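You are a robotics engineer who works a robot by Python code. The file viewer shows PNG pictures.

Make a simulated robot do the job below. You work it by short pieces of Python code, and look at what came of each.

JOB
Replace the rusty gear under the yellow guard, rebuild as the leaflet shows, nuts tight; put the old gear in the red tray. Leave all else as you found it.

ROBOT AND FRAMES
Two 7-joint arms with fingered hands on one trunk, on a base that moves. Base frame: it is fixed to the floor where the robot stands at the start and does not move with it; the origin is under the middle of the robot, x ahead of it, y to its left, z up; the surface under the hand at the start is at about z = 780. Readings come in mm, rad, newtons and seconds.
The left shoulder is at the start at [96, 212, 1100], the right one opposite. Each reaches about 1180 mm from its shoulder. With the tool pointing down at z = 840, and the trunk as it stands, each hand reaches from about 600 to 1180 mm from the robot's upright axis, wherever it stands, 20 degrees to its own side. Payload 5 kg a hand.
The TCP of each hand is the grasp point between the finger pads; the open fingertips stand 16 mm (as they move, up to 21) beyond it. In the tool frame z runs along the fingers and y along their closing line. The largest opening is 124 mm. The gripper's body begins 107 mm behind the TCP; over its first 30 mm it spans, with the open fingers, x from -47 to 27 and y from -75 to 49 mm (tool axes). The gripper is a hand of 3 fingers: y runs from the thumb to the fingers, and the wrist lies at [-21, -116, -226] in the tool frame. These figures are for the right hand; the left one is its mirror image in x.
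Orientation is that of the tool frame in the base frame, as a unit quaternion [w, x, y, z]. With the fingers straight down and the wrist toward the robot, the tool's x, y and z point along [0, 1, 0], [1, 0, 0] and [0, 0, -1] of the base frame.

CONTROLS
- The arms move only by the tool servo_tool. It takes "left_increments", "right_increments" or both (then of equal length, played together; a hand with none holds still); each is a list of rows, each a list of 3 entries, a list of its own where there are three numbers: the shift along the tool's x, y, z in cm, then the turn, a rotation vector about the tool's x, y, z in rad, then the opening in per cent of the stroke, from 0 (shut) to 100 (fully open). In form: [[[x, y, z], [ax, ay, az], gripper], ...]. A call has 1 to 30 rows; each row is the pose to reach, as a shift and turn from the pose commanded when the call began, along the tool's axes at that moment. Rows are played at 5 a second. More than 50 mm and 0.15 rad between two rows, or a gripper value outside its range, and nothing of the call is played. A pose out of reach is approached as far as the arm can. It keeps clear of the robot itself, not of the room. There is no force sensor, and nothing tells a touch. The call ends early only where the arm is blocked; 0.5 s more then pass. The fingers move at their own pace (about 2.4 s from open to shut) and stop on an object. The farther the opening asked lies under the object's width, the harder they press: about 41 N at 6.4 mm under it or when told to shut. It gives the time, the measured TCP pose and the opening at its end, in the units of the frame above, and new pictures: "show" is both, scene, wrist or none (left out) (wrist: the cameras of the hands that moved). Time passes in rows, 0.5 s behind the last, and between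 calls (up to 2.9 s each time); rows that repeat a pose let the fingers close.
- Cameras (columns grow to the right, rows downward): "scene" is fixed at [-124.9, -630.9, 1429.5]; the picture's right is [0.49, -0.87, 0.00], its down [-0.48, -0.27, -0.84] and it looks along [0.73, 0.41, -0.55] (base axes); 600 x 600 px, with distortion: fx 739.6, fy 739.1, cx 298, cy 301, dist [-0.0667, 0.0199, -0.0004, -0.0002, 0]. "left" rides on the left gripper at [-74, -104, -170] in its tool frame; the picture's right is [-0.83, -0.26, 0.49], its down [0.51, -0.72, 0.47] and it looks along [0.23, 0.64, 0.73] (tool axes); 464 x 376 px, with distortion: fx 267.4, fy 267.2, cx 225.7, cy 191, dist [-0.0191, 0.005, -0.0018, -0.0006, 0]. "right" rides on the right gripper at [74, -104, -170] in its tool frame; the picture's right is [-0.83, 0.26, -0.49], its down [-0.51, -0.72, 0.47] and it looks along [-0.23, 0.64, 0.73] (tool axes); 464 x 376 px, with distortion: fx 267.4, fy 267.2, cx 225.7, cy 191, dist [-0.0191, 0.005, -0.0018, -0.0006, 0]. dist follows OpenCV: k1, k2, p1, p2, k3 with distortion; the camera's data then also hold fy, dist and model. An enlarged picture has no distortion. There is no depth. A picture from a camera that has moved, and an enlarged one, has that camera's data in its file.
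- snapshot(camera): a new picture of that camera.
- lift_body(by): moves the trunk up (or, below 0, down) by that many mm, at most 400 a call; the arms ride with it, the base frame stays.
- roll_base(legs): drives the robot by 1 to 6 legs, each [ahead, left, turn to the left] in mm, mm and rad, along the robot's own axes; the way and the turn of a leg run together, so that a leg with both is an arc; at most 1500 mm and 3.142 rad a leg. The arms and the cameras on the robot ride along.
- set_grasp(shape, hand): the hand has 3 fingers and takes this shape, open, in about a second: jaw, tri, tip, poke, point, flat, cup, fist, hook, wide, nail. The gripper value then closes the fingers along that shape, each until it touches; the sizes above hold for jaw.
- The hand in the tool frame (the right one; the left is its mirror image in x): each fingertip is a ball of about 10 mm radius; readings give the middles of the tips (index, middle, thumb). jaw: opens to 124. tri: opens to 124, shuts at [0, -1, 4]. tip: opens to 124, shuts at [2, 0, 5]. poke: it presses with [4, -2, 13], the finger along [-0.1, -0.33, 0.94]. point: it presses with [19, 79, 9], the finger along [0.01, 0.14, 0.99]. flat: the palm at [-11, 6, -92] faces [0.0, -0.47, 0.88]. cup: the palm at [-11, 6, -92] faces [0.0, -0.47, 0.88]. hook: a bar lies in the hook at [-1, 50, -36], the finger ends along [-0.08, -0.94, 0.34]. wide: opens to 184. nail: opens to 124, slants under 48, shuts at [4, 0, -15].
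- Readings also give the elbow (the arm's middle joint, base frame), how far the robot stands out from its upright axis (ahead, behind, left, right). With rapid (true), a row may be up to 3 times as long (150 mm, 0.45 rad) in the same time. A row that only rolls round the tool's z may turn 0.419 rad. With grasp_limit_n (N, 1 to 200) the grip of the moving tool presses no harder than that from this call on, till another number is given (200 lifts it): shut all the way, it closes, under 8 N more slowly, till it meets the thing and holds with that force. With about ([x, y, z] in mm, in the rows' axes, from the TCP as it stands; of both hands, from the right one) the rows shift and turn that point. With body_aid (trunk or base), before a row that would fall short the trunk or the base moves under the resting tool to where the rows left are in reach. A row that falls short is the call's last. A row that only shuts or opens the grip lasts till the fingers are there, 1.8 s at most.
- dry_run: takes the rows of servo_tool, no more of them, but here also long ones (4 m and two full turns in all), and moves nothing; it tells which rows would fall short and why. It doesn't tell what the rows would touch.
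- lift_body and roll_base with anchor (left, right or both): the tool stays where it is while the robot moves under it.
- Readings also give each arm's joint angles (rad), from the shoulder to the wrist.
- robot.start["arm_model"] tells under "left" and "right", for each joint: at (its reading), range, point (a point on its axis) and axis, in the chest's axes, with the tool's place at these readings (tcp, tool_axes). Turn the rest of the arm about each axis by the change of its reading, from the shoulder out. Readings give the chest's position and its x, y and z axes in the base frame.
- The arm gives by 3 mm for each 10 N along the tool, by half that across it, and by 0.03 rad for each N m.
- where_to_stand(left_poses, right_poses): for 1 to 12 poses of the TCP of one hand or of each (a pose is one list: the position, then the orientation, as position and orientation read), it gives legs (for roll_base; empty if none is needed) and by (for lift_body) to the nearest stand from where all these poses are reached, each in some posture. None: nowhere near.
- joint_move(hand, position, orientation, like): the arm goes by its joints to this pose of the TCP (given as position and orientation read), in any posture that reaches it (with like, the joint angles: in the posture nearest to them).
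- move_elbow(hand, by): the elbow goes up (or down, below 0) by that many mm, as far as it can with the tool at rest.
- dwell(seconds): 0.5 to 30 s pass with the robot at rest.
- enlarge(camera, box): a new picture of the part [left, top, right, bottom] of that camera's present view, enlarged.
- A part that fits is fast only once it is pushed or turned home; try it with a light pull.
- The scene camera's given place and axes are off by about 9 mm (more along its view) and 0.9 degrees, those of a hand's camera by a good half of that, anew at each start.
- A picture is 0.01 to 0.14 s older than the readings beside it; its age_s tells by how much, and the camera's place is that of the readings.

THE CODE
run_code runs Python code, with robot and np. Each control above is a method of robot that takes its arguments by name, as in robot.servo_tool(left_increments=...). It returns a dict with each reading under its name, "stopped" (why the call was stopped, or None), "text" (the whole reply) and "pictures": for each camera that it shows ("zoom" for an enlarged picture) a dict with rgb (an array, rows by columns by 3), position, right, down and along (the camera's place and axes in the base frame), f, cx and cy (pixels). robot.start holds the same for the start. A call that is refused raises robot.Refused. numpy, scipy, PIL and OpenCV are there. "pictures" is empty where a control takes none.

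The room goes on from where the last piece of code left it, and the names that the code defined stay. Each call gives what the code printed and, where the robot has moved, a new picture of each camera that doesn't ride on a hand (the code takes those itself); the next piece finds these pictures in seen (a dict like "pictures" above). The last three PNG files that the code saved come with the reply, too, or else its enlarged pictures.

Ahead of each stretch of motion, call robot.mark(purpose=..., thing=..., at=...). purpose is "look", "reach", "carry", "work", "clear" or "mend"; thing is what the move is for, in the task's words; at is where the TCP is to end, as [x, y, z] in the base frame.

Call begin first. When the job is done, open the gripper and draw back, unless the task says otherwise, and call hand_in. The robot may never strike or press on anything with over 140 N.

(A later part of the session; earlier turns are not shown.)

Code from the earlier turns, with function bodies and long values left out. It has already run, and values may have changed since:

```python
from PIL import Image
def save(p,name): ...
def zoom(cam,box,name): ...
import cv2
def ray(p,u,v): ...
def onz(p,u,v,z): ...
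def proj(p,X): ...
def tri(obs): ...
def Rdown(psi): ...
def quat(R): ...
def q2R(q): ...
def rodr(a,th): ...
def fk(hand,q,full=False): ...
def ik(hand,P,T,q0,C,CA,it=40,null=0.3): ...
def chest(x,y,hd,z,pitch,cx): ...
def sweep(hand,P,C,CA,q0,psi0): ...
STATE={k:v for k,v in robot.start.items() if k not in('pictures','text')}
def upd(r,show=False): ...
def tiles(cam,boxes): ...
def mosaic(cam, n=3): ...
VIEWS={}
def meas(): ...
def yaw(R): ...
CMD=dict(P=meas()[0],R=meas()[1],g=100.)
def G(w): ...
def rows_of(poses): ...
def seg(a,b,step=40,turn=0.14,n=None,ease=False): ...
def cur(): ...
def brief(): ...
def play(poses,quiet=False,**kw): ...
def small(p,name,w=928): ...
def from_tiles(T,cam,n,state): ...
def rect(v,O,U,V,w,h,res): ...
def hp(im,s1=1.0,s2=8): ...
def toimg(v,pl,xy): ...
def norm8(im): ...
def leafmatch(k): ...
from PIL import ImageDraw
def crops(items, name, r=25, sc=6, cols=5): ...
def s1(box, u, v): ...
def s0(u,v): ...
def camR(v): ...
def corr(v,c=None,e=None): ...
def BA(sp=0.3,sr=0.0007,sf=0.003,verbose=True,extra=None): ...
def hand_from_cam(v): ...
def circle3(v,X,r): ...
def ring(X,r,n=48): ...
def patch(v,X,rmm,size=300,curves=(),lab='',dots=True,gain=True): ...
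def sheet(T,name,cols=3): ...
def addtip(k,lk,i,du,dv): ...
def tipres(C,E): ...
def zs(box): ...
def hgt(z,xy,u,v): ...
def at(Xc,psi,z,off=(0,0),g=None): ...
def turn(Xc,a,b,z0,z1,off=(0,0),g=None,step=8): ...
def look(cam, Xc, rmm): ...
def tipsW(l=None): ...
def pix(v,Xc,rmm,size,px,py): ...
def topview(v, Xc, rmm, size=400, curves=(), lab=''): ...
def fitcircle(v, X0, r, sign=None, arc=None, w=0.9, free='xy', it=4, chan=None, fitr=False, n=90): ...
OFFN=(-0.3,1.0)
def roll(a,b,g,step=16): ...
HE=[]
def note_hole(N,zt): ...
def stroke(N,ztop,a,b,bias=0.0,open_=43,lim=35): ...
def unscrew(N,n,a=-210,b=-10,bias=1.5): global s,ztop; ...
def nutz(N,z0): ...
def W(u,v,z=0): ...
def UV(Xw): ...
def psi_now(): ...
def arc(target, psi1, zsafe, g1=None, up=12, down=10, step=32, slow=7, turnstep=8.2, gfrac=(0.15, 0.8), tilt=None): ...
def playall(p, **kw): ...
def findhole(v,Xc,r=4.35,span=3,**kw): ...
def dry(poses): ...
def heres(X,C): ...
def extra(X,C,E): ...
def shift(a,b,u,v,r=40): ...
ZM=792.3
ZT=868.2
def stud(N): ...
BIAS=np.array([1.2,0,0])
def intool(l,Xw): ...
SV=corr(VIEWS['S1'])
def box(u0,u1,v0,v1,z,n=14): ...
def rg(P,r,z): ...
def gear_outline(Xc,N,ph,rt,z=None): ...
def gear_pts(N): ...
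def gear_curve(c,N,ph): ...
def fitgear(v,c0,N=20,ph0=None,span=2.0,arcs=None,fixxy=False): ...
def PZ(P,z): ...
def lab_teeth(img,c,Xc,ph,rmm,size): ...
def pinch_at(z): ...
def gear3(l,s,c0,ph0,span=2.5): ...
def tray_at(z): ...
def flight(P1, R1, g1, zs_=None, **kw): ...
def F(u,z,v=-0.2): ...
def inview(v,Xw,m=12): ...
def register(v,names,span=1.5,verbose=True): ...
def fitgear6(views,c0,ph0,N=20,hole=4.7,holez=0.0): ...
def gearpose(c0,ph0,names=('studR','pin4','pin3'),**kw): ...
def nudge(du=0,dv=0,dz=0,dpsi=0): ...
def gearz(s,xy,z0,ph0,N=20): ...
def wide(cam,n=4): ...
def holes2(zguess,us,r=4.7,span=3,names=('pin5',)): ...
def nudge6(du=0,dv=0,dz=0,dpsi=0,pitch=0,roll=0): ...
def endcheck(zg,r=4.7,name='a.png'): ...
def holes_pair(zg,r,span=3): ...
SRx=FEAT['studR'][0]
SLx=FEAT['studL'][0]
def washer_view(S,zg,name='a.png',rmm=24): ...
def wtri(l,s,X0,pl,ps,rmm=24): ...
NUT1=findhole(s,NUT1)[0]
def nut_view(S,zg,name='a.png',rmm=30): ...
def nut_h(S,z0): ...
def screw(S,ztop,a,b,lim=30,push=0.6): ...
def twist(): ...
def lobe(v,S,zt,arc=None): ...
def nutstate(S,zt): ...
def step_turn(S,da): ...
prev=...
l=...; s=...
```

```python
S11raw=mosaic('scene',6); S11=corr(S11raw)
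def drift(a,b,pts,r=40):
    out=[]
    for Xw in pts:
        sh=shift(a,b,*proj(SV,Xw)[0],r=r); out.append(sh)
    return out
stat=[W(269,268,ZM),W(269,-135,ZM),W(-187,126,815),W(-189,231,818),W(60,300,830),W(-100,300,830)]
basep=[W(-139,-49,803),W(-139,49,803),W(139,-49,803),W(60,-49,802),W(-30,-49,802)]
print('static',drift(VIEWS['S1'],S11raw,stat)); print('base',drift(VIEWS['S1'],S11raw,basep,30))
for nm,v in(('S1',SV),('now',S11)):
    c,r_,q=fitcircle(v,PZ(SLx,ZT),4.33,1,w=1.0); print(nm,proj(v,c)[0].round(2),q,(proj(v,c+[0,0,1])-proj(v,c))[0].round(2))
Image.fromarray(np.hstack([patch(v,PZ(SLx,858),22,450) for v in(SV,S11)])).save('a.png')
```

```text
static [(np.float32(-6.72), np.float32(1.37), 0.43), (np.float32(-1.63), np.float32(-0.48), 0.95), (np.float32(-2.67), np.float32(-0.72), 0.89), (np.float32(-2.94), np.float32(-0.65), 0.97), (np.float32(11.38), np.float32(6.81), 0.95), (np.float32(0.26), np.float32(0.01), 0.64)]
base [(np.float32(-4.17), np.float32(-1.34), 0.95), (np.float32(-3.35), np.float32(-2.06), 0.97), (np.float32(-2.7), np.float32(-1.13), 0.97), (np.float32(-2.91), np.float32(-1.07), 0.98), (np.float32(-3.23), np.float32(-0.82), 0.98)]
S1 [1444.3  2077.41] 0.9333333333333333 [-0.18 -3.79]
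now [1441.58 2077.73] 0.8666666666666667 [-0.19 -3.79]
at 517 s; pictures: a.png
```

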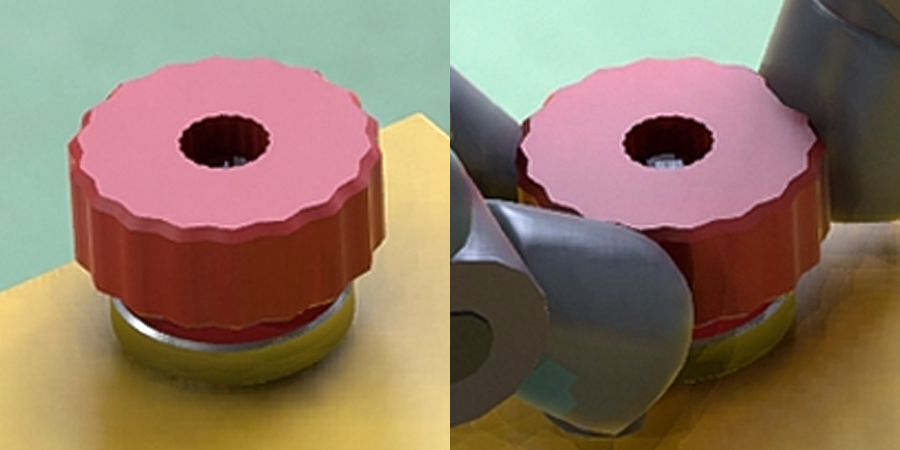

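```python
def depthfig(v,S):
    c=findhole(v,PZ(S,ZT),span=3)[0]
    u,w=proj(v,c)[0]
    im=topview(v,c,6,420,[]); im=np.clip(255*(im/255.)**0.6,0,255).astype('uint8')
    o=(c-v['position']); k=o[:2]/(-o[2])   # level shift per mm of depth
    I=Image.fromarray(im); d=ImageDraw.Draw(I); sc=419/12
    for dep,col in((3.2,(0,255,0)),(3.7,(0,255,255)),(4.2,(255,255,0))):
        for x in ring([-k[0]*dep,-k[1]*dep,0],3.0,40): px,py=(6-x[1])*sc,(6-x[0])*sc; d.ellipse([px-1,py-1,px+1,py+1],fill=col)
    return np.array(I)
lnow=look('left',PZ(SLx,ZT),20)
l6=corr([e[0] for e in HE if not isinstance(e[1],tuple) and np.linalg.norm(e[1][:2]-SLx[:2])<5][0])
sheet([depthfig(l6,SLx),depthfig(lnow,SLx),depthfig(corr(VIEWS['L5z']),SRx)],'a.png',3)
```

```text
at 517 s; pictures: a.png
```

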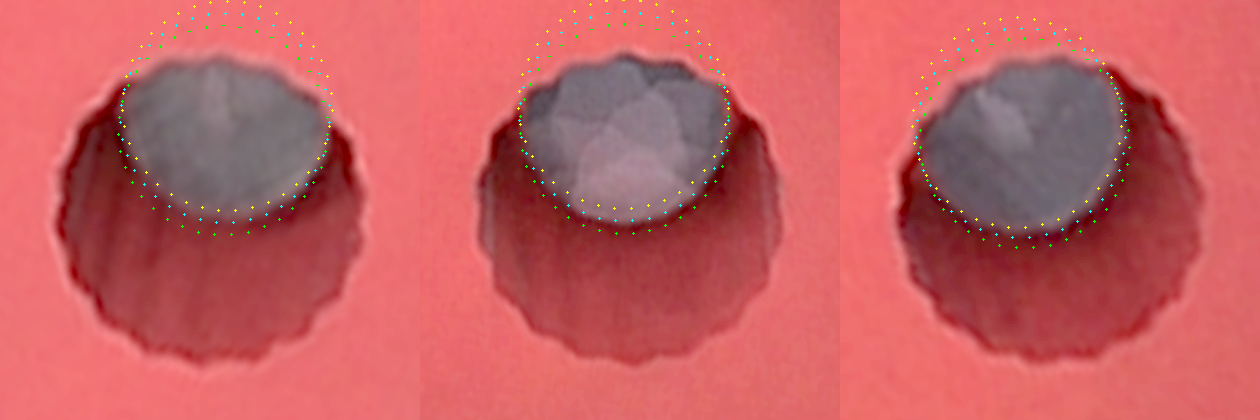

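```python
v_,l,s,r=step_turn(SLx,-14)
print(lobe(s,SLx,ZT))
sheet([patch(v,PZ(SLx,864),30,400) for v in(l,s)]+[cv2.resize(depthfig(look('left',PZ(SLx,ZT),20),SLx),(400,400))],'a.png',3)
```

```text
psi -226 lobe 16.1 lobe-hand 2.1 rise -0.18 q 0.44 twist -0.022 18.3 [[-13.3, 17.6, 3.6], [13.3, 17.4, 3.5], [-5.1, -19.0, 2.8]] [-1.4 -1.1 -0.1]
(16.1, 0.26, 320)
at 518 s; pictures: scene, a.png
```

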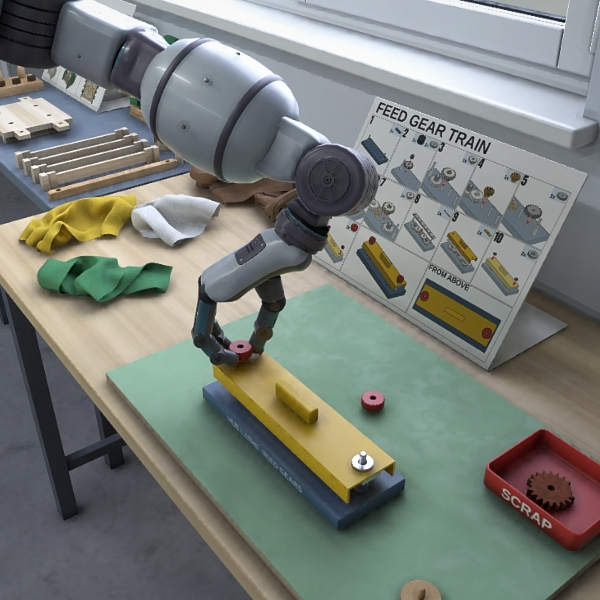

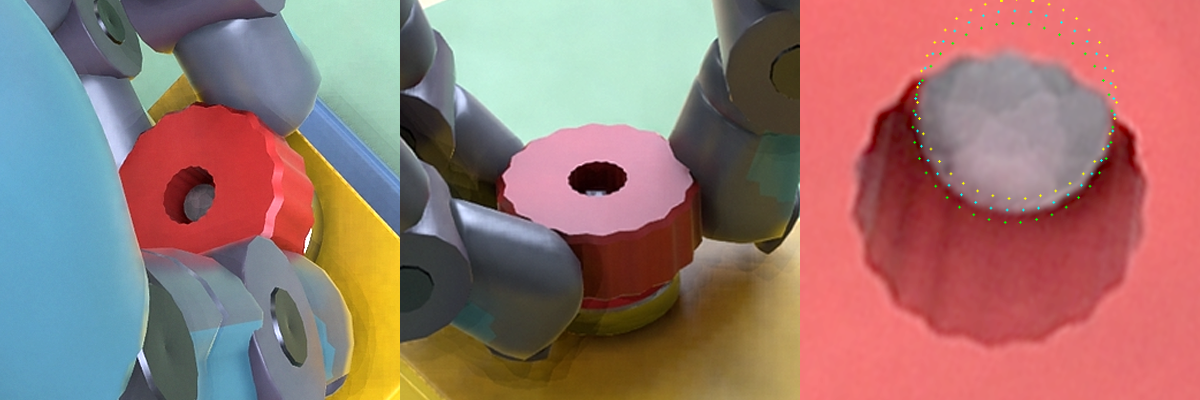

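```python
robot.mark(purpose='clear',thing='left red nut',at=[float(x) for x in CMD['P']+[0,0,25]])
play([(CMD['P'].copy(),CMD['R'],G(44))]*2)
z,q,s=nut_h(SLx,ZT); print('rise',z-ZT,q,lobe(s,SLx,ZT))
tg=at(NUT1,-12,809.6,OFFN)
robot.mark(purpose='reach',thing='right red nut',at=[float(x) for x in tg[0]])
p=arc(tg[0]+BIAS,-12,895,up=22,down=36,slow=12,step=32); print(len(p))
play(p)
z,q,s=nut_h(SLx,ZT); print('left nut rise',z-ZT,q,lobe(s,SLx,ZT))
l=look('left',NUT1,45); s=look('scene',NUT1,45)
c=findhole(l,NUT1); print(c[1],UV(c[0]),intool(l,c[0]).round(2))
sheet([patch(v,NUT1,40,450,[circle3(v,t,10) for t in tipsW(l)]+[proj(v,ring(c[0],4.35))]) for v in(l,s)],'a.png',2)
```

```text
t 520.0 P [ 516.1 -188.3  865.2] yaw 134.0 meas-cmd [-0.7  0.7 -0.8] [ 0.001 -0.002 -0.001] w 44.6 tips [[-12.1, 32.3, 4.8], [12.5, 31.5, 4.4], [-0.8, -32.8, 3.8]] q [1.632, 0.469, -1.824, 1.499, 1.847, -1.702, -2.417] elb [548.5, 126.8, 1250.3]
rise 0.10237326797641799 0.4666666666666667 (16.9, 0.27, 360)
34
t 528.2 P [ 571.5 -352.   810.1] yaw -11.8 meas-cmd [-0.9 -0.1  0.5] [-0.001  0.002 -0.004] w 44.4 tips [[-12.1, 32.3, 4.8], [11.6, 32.3, 4.4], [-0.8, -32.8, 3.8]] q [1.426, 0.417, -1.703, 1.628, 0.511, -1.367, 1.737] elb [519.4, 114.4, 1163.3]
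left nut rise 0.09893447551530699 0.5 (16.9, 0.27, 360)
1.0 [ -9.61921057 117.37035504] [-0.61  0.85  0.84]
at 528 s; pictures: scene, a.png
```

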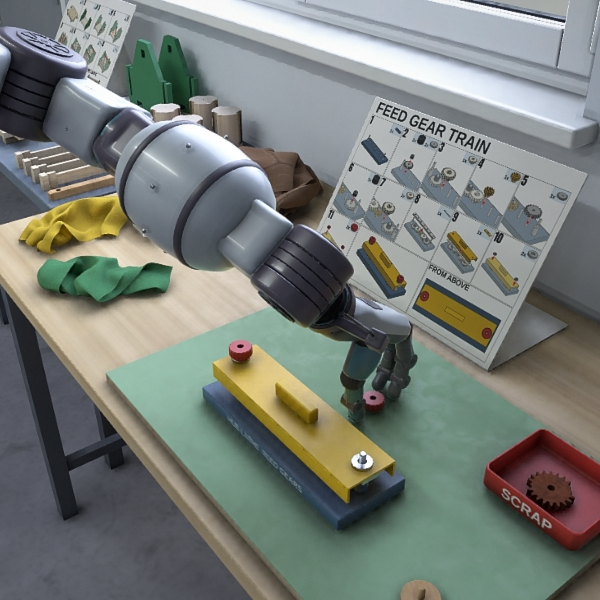

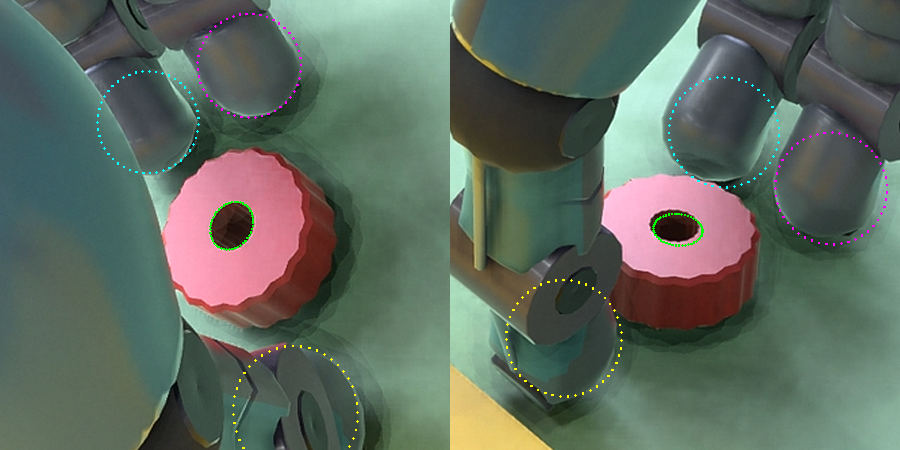

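```python
S12raw=mosaic('scene',6); S12=corr(S12raw)
print('base vs S1',drift(VIEWS['S1'],S12raw,basep,30)); print('base vs S11',drift(S11raw,S12raw,basep,30)); print('static vs S11',drift(S11raw,S12raw,stat[1:4]))
for nm,v in(('S1',SV),('S11 held',S11),('now',S12)):
    c,r_,q=fitcircle(v,PZ(SLx,ZT),4.33,1,w=1.0); print(nm,proj(v,c)[0].round(2),q,lobe(v,SLx,ZT))
def gam(im): return np.clip(255*(im/255.)**0.7,0,255).astype('uint8')
Image.fromarray(np.vstack([np.hstack([patch(v,PZ(SLx,858),22,400) for v in(SV,S11,S12)]),np.hstack([gam(patch(v,PZ(SLx,868),6,400)) for v in(SV,S11,S12)])])).save('a.png')
```

```text
base vs S1 [(np.float32(-4.38), np.float32(-1.47), 0.94), (np.float32(-3.79), np.float32(-1.3), 0.97), (np.float32(-2.74), np.float32(-1.21), 0.98), (np.float32(-2.95), np.float32(-1.04), 0.98), (np.float32(-3.3), np.float32(-0.8), 0.98)]
base vs S11 [(np.float32(-0.17), np.float32(-0.14), 0.96), (np.float32(-0.01), np.float32(-0.68), 0.97), (np.float32(-0.03), np.float32(-0.15), 0.98), (np.float32(-0.04), np.float32(0.02), 0.99), (np.float32(-0.08), np.float32(0.05), 0.99)]
static vs S11 [(np.float32(0.11), np.float32(0.11), 0.97), (np.float32(0.1), np.float32(-0.19), 0.95), (np.float32(-0.13), np.float32(-0.04), 0.97)]
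S1 [1444.3  2077.41] 0.9333333333333333 (16.3, 0.27, 360)
S11 held [1441.58 2077.73] 0.8666666666666667 (1.5, 0.27, 302)
now [1441.47 2076.83] 0.9111111111111111 (16.9, 0.27, 360)
at 528 s; pictures: a.png
```

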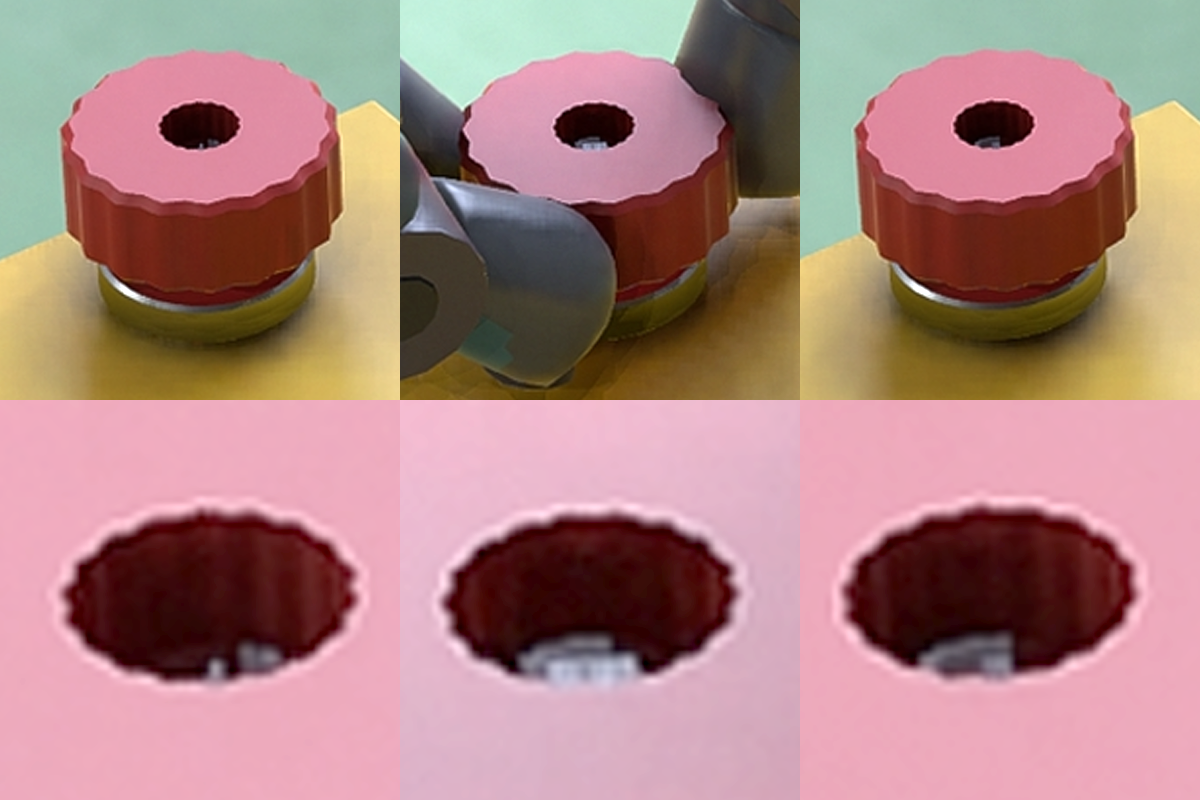

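```python
play([(CMD['P'].copy(),CMD['R'],0)]*3,grasp_limit_n=20)
SRx=SRx+np.array([-0.15,0.3,0])*0
tg=at(SRx,-12,885,(-1.0,1.2))
robot.mark(purpose='carry',thing='right red nut, onto the right stud',at=[float(tg[0][0]),float(tg[0][1]),875.])
play(arc(tg[0]+[0.9,0,0],-12,896,up=30,down=5,slow=10,step=24))
l,s,X0,a,b=nut_view(SRx,883.7)
```

```text
t 529.9 P [ 571.4 -351.9  809.7] yaw -11.8 meas-cmd [-1.   0.   0.1] [-0.001  0.002 -0.004] w 20.0 tips [[-13.1, 21.3, 4.7], [12.6, 20.3, 4.4], [0.1, -19.6, 3.0]] q [1.424, 0.417, -1.703, 1.627, 0.511, -1.367, 1.737] elb [517.3, 113.6, 1163.2]
t 533.2 P [ 417.4 -404.2  883.2] yaw -11.8 meas-cmd [-2.2  0.7 -1.8] [-0.001  0.002 -0.004] w 20.1 tips [[-13.1, 19.7, 3.8], [12.9, 20.2, 4.8], [0.0, -20.3, 3.7]] q [1.454, 0.25, -1.682, 1.819, 0.557, -1.684, 1.895] elb [506.2, 33.6, 1167.9]
nut: tri [3.21 1.46] 880.53 [0.16 0.16] left [ 1.68 -0.21] 0.98 scene [ 0.66 -0.79] 0.8 in tool [1.05 4.   4.06]
at 533 s; pictures: scene, a.png
```

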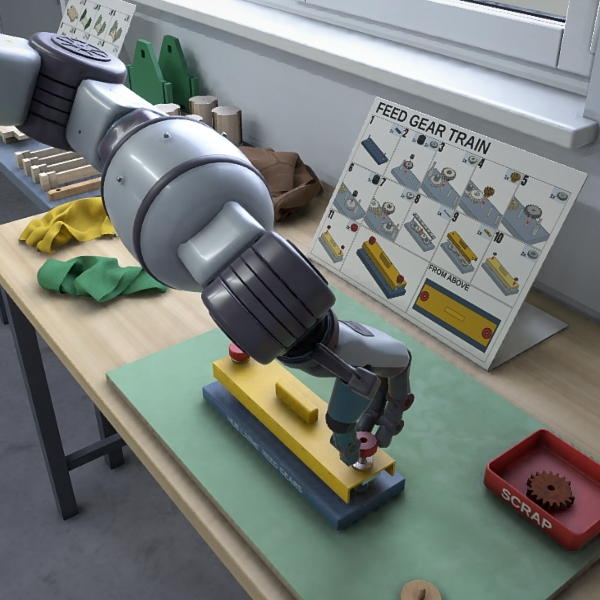

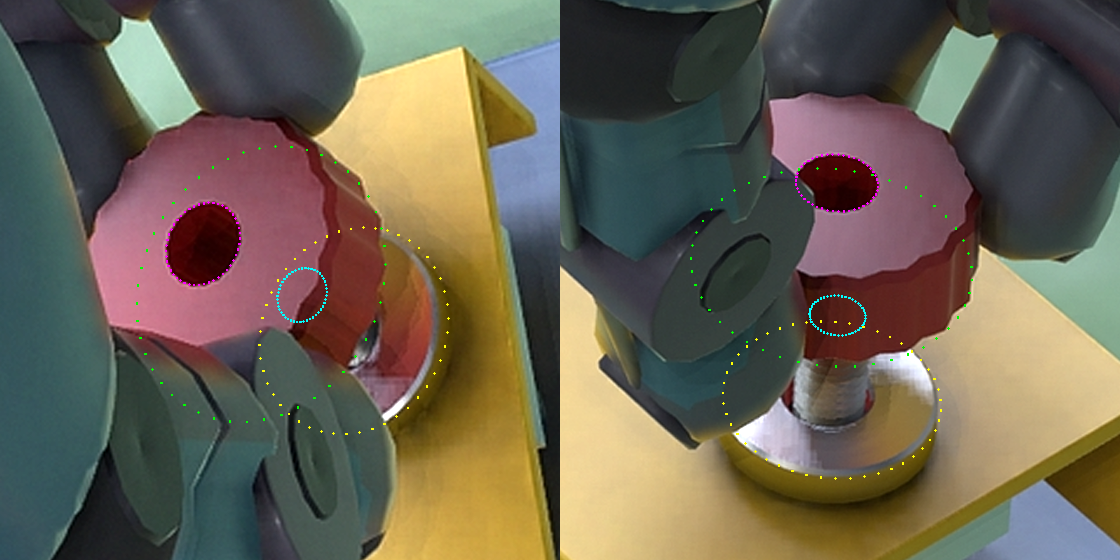

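```python
a=nudge(-0.6,0.4,-1); b=(a[0]+[0,0,-6],a[1],a[2])
play(seg(cur(),a,n=1)+seg(a,b,n=4))
l,s,X0,a,b=nut_view(SRx,876.7)
```

```text
t 534.5 P [ 418.4 -405.4  877.1] yaw -11.8 meas-cmd [-1.3  0.2 -0.9] [ 0.002  0.001 -0.004] w 20.0 tips [[-11.8, 19.0, 3.8], [11.6, 20.0, 5.5], [0.0, -20.3, 3.7]] q [1.454, 0.246, -1.696, 1.808, 0.557, -1.67, 1.904] elb [503.5, 33.5, 1168.1]
nut: tri [ 0.37 -0.37] 877.41 [0.23 0.23] left [ 0.91 -0.17] 1.0 scene [0.74 0.31] 0.73 in tool [-0.36  1.94  0.05]
at 535 s; pictures: scene, a.png
```

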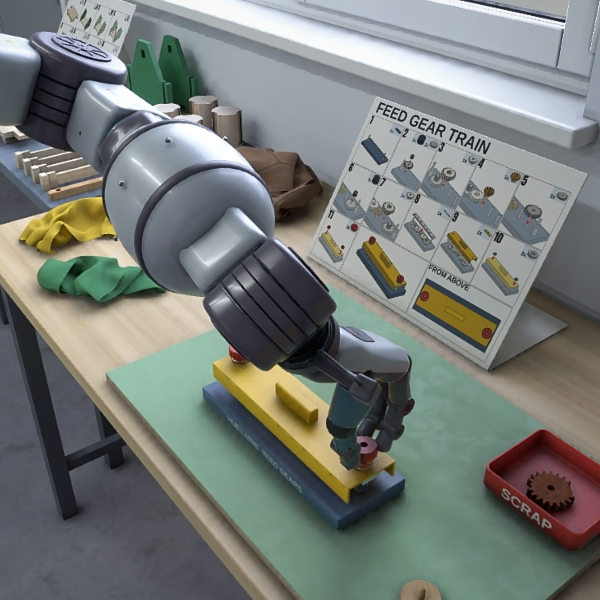

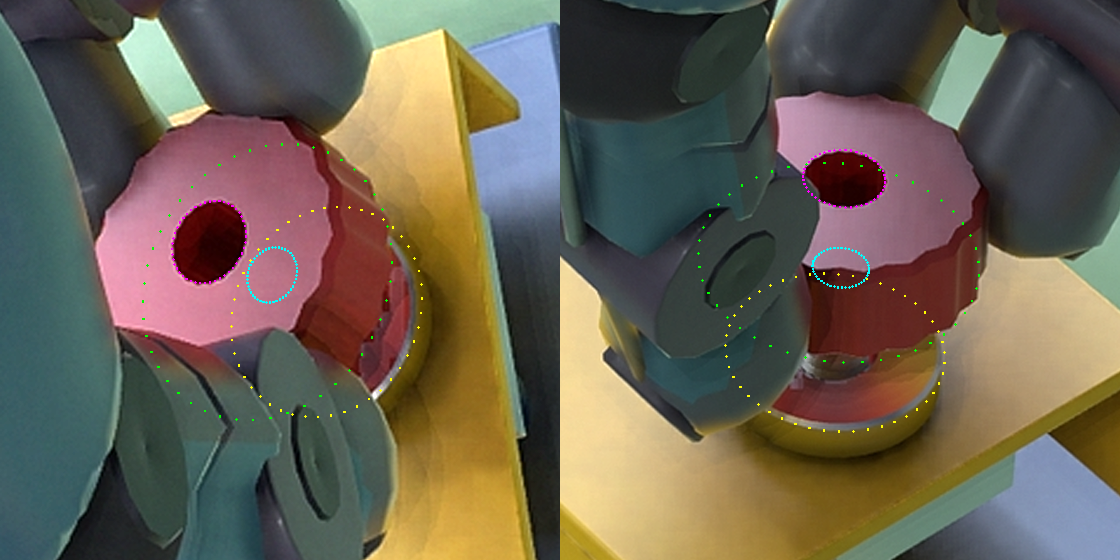

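```python
def nut_h(S,z0):
    s=look('scene',PZ(S,z0),30); c,q=findhole(s,PZ(S,z0),span=1.5); return hgt(s,S,*proj(s,c)[0]),q,s
robot.mark(purpose='work',thing='right red nut: screw on and tighten',at=[float(x) for x in CMD['P']-[0,0,10]])
play(seg(cur(),nudge(0,0,-5.4),n=3))
z,q,s=nut_h(SRx,873.5); print('rise',z-ZT,q)
OFFK=(-0.6,1.5); AX=CMD['P']+CMD['R']@np.array([*OFFK,0]); print('axis cmd - stud',(AX-SRx)[:2])
AXm=SRx+np.array([0.9,0,0])
z0=CMD['P'][2]; ps=np.linspace(-12,-212,25)[1:]
p=[at(AX+(AXm-AX)*min(1,(i+1)/12),a_,z0-0.7*(i+1)/24,OFFK,0) for i,a_ in enumerate(ps)]
play(p)
ztop,q,s=nut_h(SRx,872.8); print('rise',ztop-ZT,q); l=look('left',PZ(SRx,873),45)
sheet([patch(v,PZ(SRx,866),30,450,[proj(v,ring(PZ(SRx,ztop),4.35))]) for v in(l,s)],'a.png',2)
```

```text
t 535.6 P [ 416.6 -405.7  873.1] yaw -11.9 meas-cmd [-3.1 -0.1  0.5] [-0.001  0.002 -0.001] w 21.3 tips [[-11.8, 19.0, 3.8], [12.5, 19.0, 4.5], [-0.3, -21.6, 2.9]] q [1.449, 0.246, -1.698, 1.803, 0.55, -1.665, 1.904] elb [501.0, 30.5, 1165.7]
rise 5.075126564089146 0.9
axis cmd - stud [ 1.4014767  -0.38133136]
t 541.4 P [ 420.3 -406.5  872.3] yaw 147.9 meas-cmd [-1.2  0.9  0.4] [-0.004  0.007  0.002] w 19.3 tips [[-11.8, 19.0, 3.8], [12.5, 19.0, 4.5], [-0.6, -20.6, 4.0]] q [1.623, 0.044, -1.819, 1.103, 2.049, -1.611, -2.19] elb [483.9, -68.0, 1239.7]
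rise 4.348924501143756 1.0
at 542 s; pictures: scene, a.png
```

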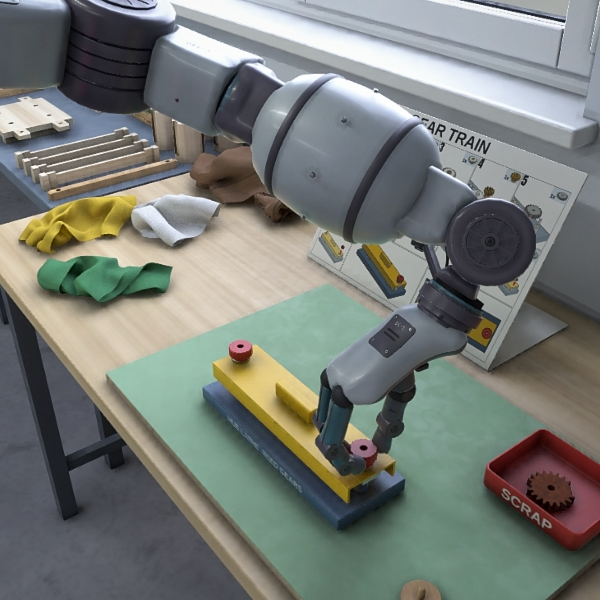

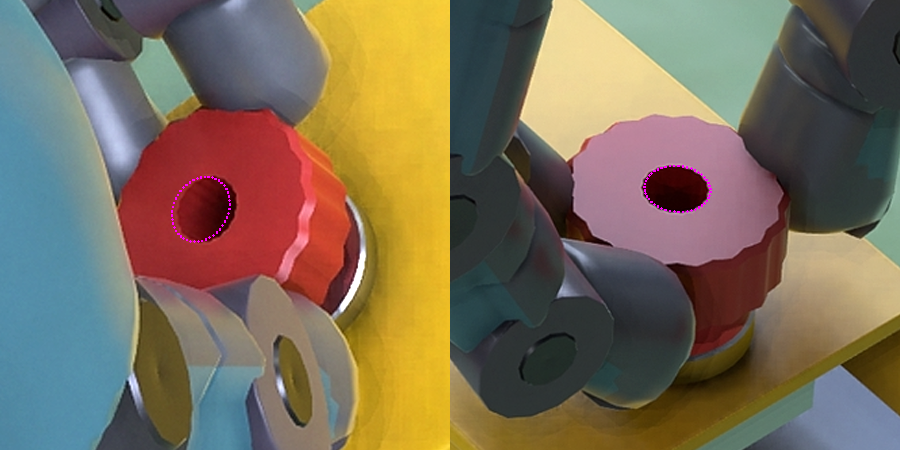

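```python
for i in range(6):
    r=screw(SRx,ztop,-12,-212)
    if r['stopped']: break
    z,q,s=nut_h(SRx,ztop-0.7); print('t',STATE['clock'],'rise',round(z-ZT,2),round(q,2),'twist',round(twist(),3),STATE['left_gripper_width'],lobe(s,SRx,z)); d=ztop-z; ztop=z
    if abs(d-0.7)>0.25 or q<0.4: break
l=look('left',PZ(SRx,ztop),45)
sheet([patch(v,PZ(SRx,864),30,400,[proj(v,ring(PZ(SRx,ztop),4.35))]) for v in(l,s)]+[cv2.resize(depthfig(look('left',PZ(SRx,ZT),20),SRx),(400,400))],'a.png',3)
```

```text
t 556.6 rise 3.65 0.99 twist 0.0 20.0 (19.8, 0.27, 311)
t 569.5 rise 2.95 0.98 twist 0.0 21.1 (2.5, 0.27, 299)
t 581.6 rise 2.24 1.0 twist 0.002 17.9 (2.0, 0.28, 292)
t 594.5 rise 1.57 1.0 twist 0.002 19.7 (7.1, 0.28, 300)
t 606.9 rise 0.92 0.99 twist -0.001 22.0 (7.3, 0.28, 305)
t 619.4 rise 0.24 0.81 twist 0.004 21.3 (13.5, 0.27, 306)
at 621 s; pictures: scene, a.png
```

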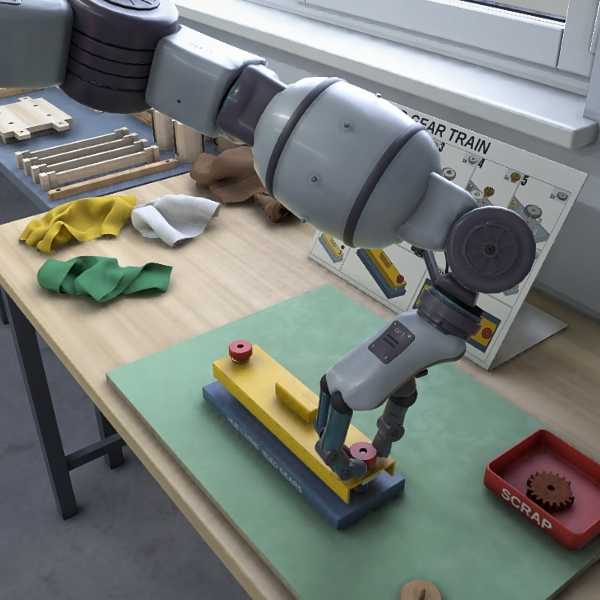

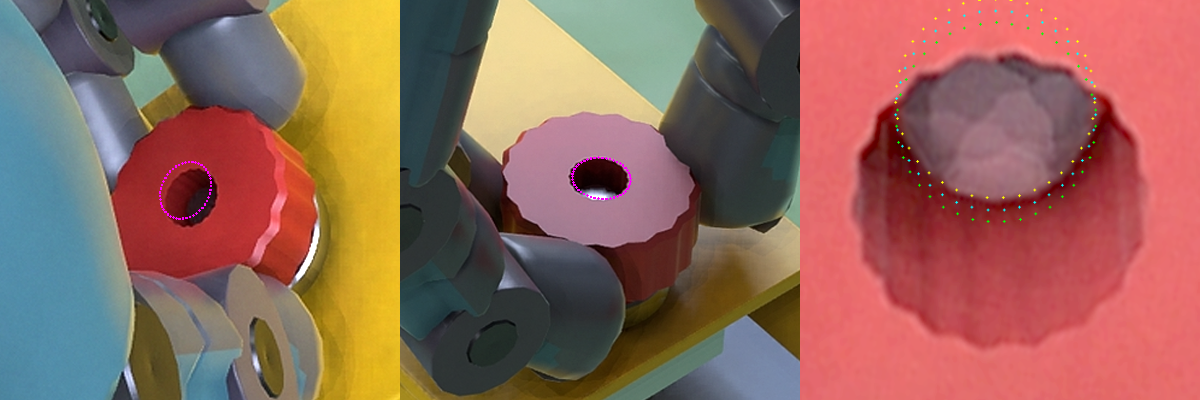

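```python
Sx=SRx+np.array([0.9,0,0]); g=G(43)
play([(CMD['P'].copy(),CMD['R'],g)]+roll(psi_now(),-12,g),quiet=True,grasp_limit_n=200)
zc_=ztop-1.8
play([at(Sx,-12,zc_,OFFN,g),at(Sx,-12,zc_,OFFN,0)]+turn(Sx,-12,-132,zc_,zc_-0.4,OFFN,0,step=8),quiet=True)
l,s=nutstate(SRx,ZT)
v_,l,s,r=step_turn(SRx,-18)
sheet([patch(v,PZ(SRx,864),30,400) for v in(l,s)]+[cv2.resize(depthfig(look('left',PZ(SRx,ZT),20),SRx),(400,400))],'a.png',3)
```

```text
psi -132 lobe left (8.2, 0.26, 195) scene (1.8, 0.07, 48) lobe-hand 0.2 rise -1.44 q 0.36 twist -0.005 w 14.8 [[-15.8, 18.0, 5.2], [14.0, 16.4, 4.0], [1.2, -19.9, 3.4]]
psi -150 lobe 13.6 lobe-hand 3.6 rise -0.29 q 0.34 twist -0.009 14.7 [[-15.8, 18.0, 5.2], [14.5, 15.1, 3.2], [-0.6, -20.2, 3.0]] [ 1.1 -1.1  1.3]
at 635 s; pictures: scene, a.png
```

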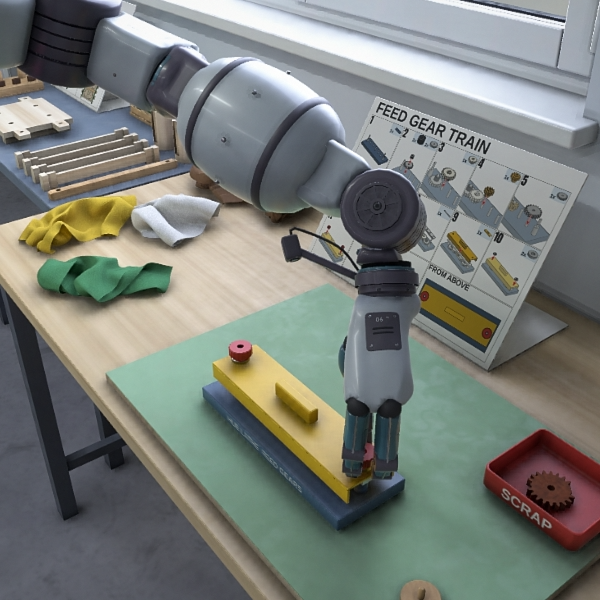

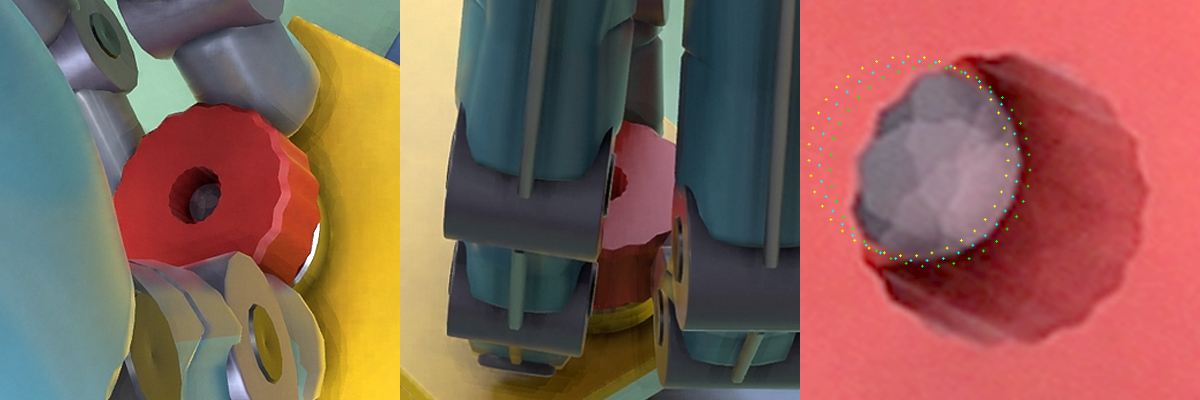

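```python
prev=3.6
for da in(-18,-14,-14,-14):
    v_,l,s,r=step_turn(SRx,da); lag=(v_-prev+3)%20-3; prev=v_
    if twist()<=-0.02 or lag>0.65*abs(da) or r['stopped']: break
sheet([patch(v,PZ(SRx,864),30,400) for v in(l,s)]+[cv2.resize(depthfig(look('left',PZ(SRx,ZT),20),SRx),(400,400))],'a.png',3)
```

```text
psi -168 lobe 10.0 lobe-hand 18.0 rise 1.75 q 0.18 twist -0.006 15.7 [[-12.4, 19.5, 4.9], [13.6, 14.9, 4.6], [-5.3, -20.8, 3.0]] [-0.8 -1.2 -0.7]
at 636 s; pictures: scene, a.png
```

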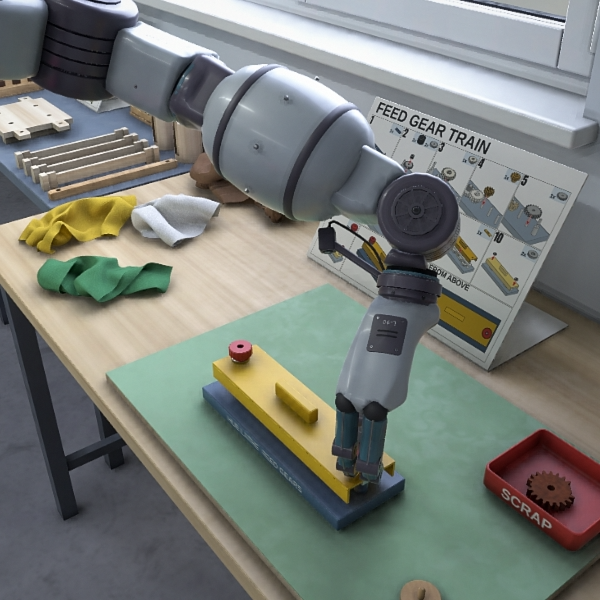

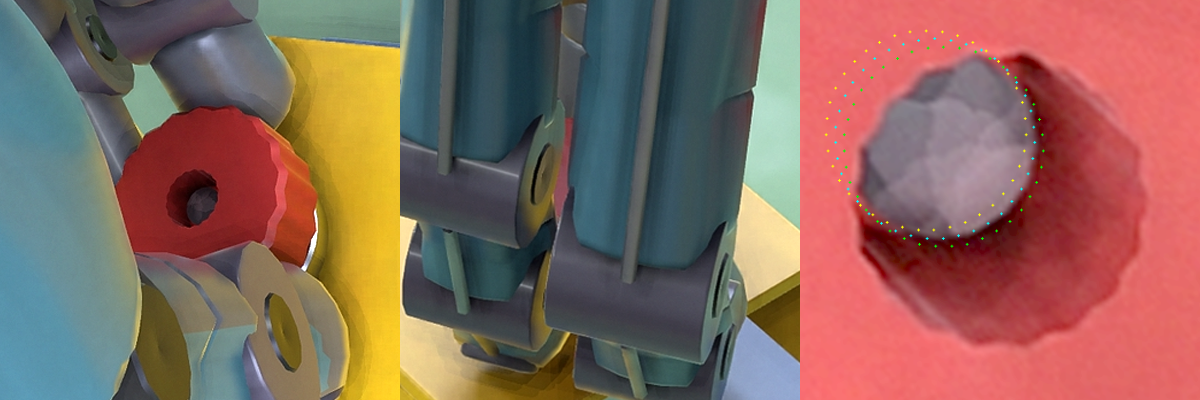

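```python
for da in(-14,-14,-14):
    v_,l,s,r=step_turn(SRx,da)
    if twist()<=-0.02 or r['stopped']: break
sheet([patch(v,PZ(SRx,864),30,400) for v in(l,s)]+[cv2.resize(depthfig(look('left',PZ(SRx,ZT),20),SRx),(400,400))],'a.png',3)
```

```text
psi -182 lobe 15.7 lobe-hand 17.7 rise -0.51 q 0.40 twist -0.008 15.7 [[-12.7, 20.5, 5.1], [13.6, 14.9, 4.6], [-4.9, -20.9, 3.0]] [-1.2 -0.9 -0.8]
psi -196 lobe 3.2 lobe-hand 19.2 rise -0.31 q 0.76 twist -0.023 15.7 [[-12.7, 20.5, 5.1], [13.6, 14.9, 4.6], [-4.9, -20.9, 3.0]] [-1.7 -0.8 -1.1]
at 638 s; pictures: scene, a.png
```

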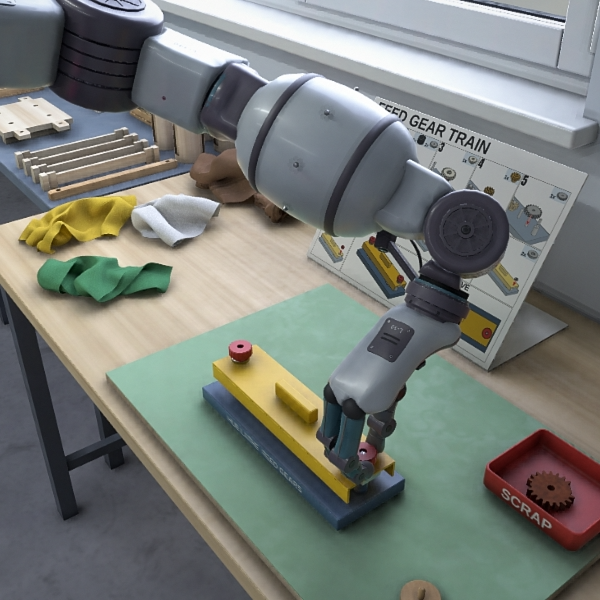

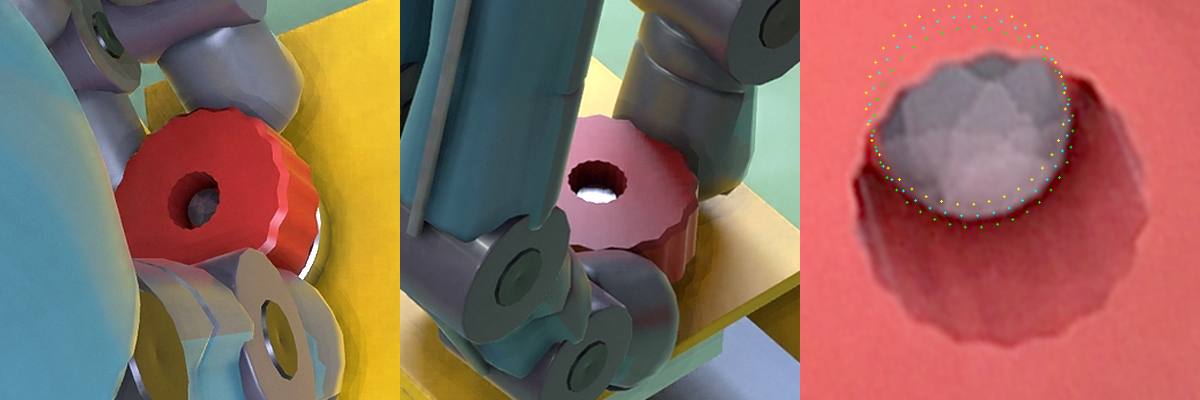

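```python
v_,l,s,r=step_turn(SRx,-10); print(lobe(s,SRx,ZT))
sheet([patch(v,PZ(SRx,864),30,400) for v in(l,s)]+[cv2.resize(depthfig(look('left',PZ(SRx,ZT),20),SRx),(400,400))],'a.png',3)
```

```text
psi -206 lobe 18.3 lobe-hand 4.3 rise -0.32 q 0.76 twist -0.005 13.0 [[-11.2, 15.6, 3.8], [12.3, 11.0, 2.9], [15.9, 3.6, -7.3]] [-8.6 -1.  -2.1]
(18.3, 0.28, 285)
at 639 s; pictures: scene, a.png
```

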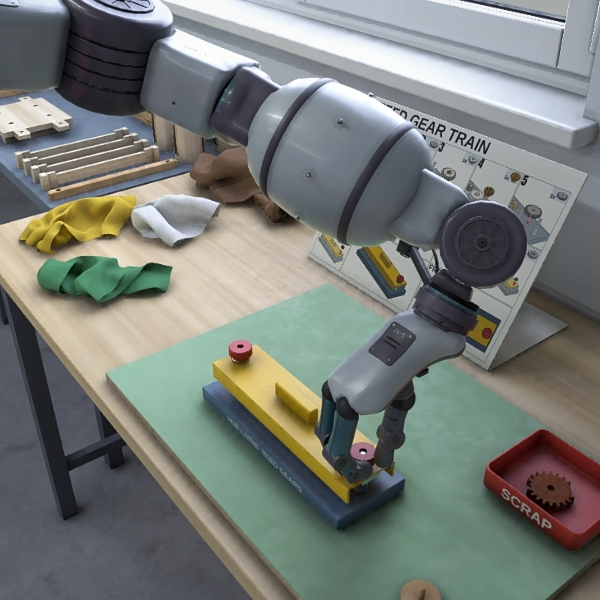

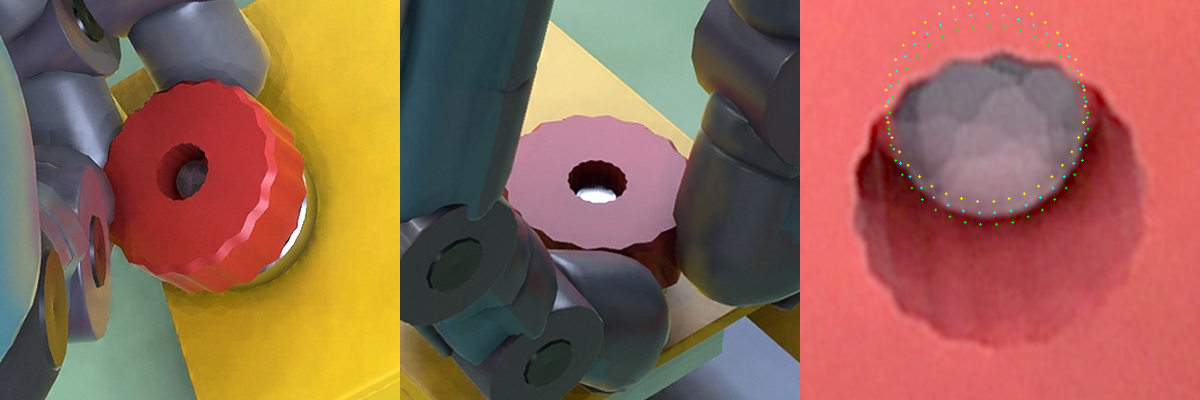

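```python
robot.mark(purpose='clear',thing='right red nut',at=[float(x) for x in CMD['P']+[0,0,120]])
play([(CMD['P'].copy(),CMD['R'],G(58))]*2)
z,q,s=nut_h(SRx,ZT); l=look('left',PZ(SRx,ZT),40); print('rise',z-ZT,q,lobe(s,SRx,ZT),lobe(l,SRx,ZT))
sheet([patch(v,PZ(SRx,864),45,400) for v in(l,s)]+[cv2.resize(depthfig(look('left',PZ(SRx,ZT),20),SRx),(400,400))],'a.png',3)
```

```text
t 640.8 P [ 420.6 -406.   864.6] yaw 154.0 meas-cmd [-0.7  0.8 -1.4] [ 0.002 -0.003 -0.   ] w 58.7 tips [[-12.0, 39.1, 4.9], [12.3, 38.5, 5.8], [-0.5, -41.1, 2.2]] q [1.618, 0.061, -1.824, 1.117, 2.068, -1.553, -2.108] elb [488.1, -58.7, 1237.0]
rise -0.03284801321854047 0.7555555555555555 (19.2, 0.28, 360) (19.0, 0.27, 255)
at 641 s; pictures: scene, a.png
```

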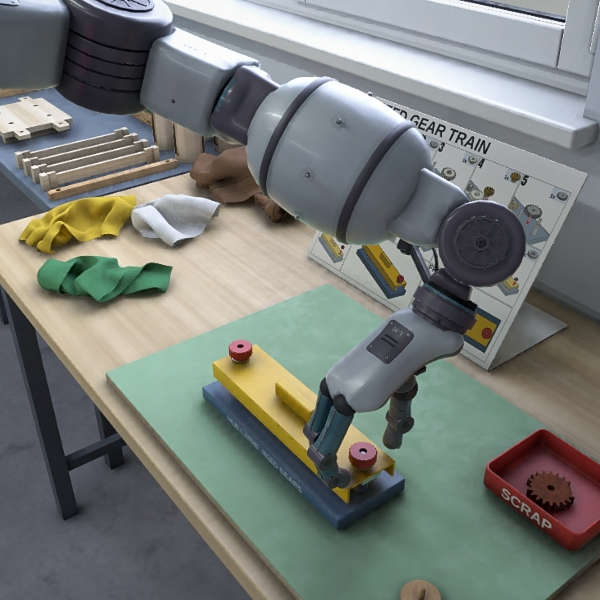

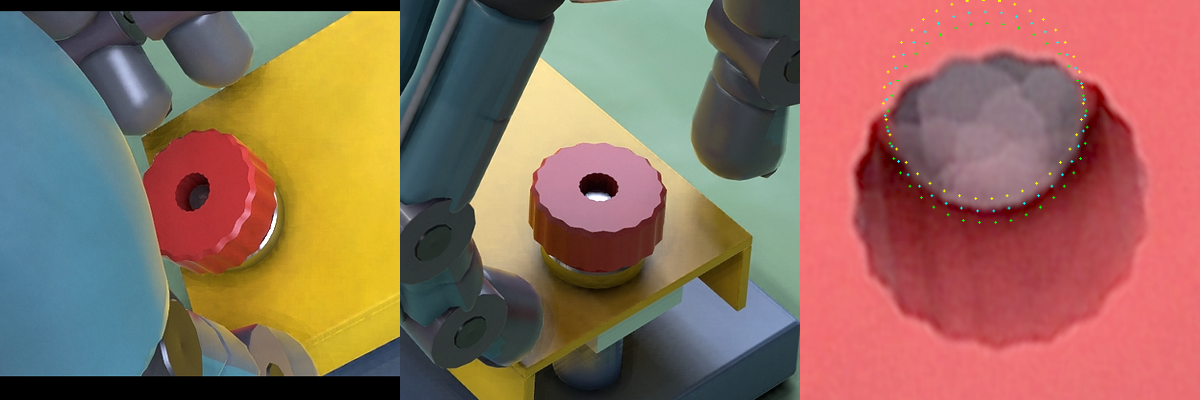

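```python
tgP=np.array([500.,-250.,1020.])
robot.mark(purpose='clear',thing='gear unit',at=[float(x) for x in tgP])
play(arc(tgP,-115,1020,g1=100,up=30,down=0,slow=15,step=40,gfrac=(0.1,0.9)))
S13raw=mosaic('scene',6); S13=corr(S13raw); LF=wide('left')
print('base',drift(VIEWS['S1'],S13raw,basep,30)); print('tray/mat',drift(VIEWS['S1'],S13raw,stat[1:4]))
print('lobes',lobe(S13,SLx,ZT),lobe(S13,SRx,ZT))
Image.fromarray(np.vstack([np.hstack([patch(v,PZ(S,848),38,400) for v in(SV,S13)]) for S in(SLx,SRx)])).save('a.png')
small(LF,'b.png',800)
im=np.hstack([cv2.resize(v['rgb'],(600,600),interpolation=cv2.INTER_AREA) for v in(VIEWS['S1'],S13raw)]); Image.fromarray(im).save('c.png')
```

```text
t 644.7 P [ 499.7 -249.1 1020. ] yaw -115.0 meas-cmd [-0.3  0.9  0. ] [ 0.002 -0.002 -0.001] w 118.4 tips [[-12.6, 69.7, 4.9], [11.3, 71.9, 5.1], [0.1, -71.0, 3.1]] q [1.925, 0.782, -1.911, 1.901, 1.913, -0.721, -0.602] elb [545.0, 272.1, 1366.7]
base [(np.float32(-4.82), np.float32(-1.77), 0.95), (np.float32(-4.82), np.float32(-1.39), 0.97), (np.float32(-3.22), np.float32(-0.94), 0.98), (np.float32(-3.89), np.float32(-1.67), 0.97), (np.float32(-4.18), np.float32(-1.07), 0.98)]
tray/mat [(np.float32(-2.04), np.float32(-0.11), 0.96), (np.float32(-3.35), np.float32(0.06), 0.89), (np.float32(-3.56), np.float32(-0.66), 0.97)]
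lobes (17.2, 0.27, 360) (19.1, 0.28, 360)
at 645 s; pictures: scene, a.png, b.png, c.png
```

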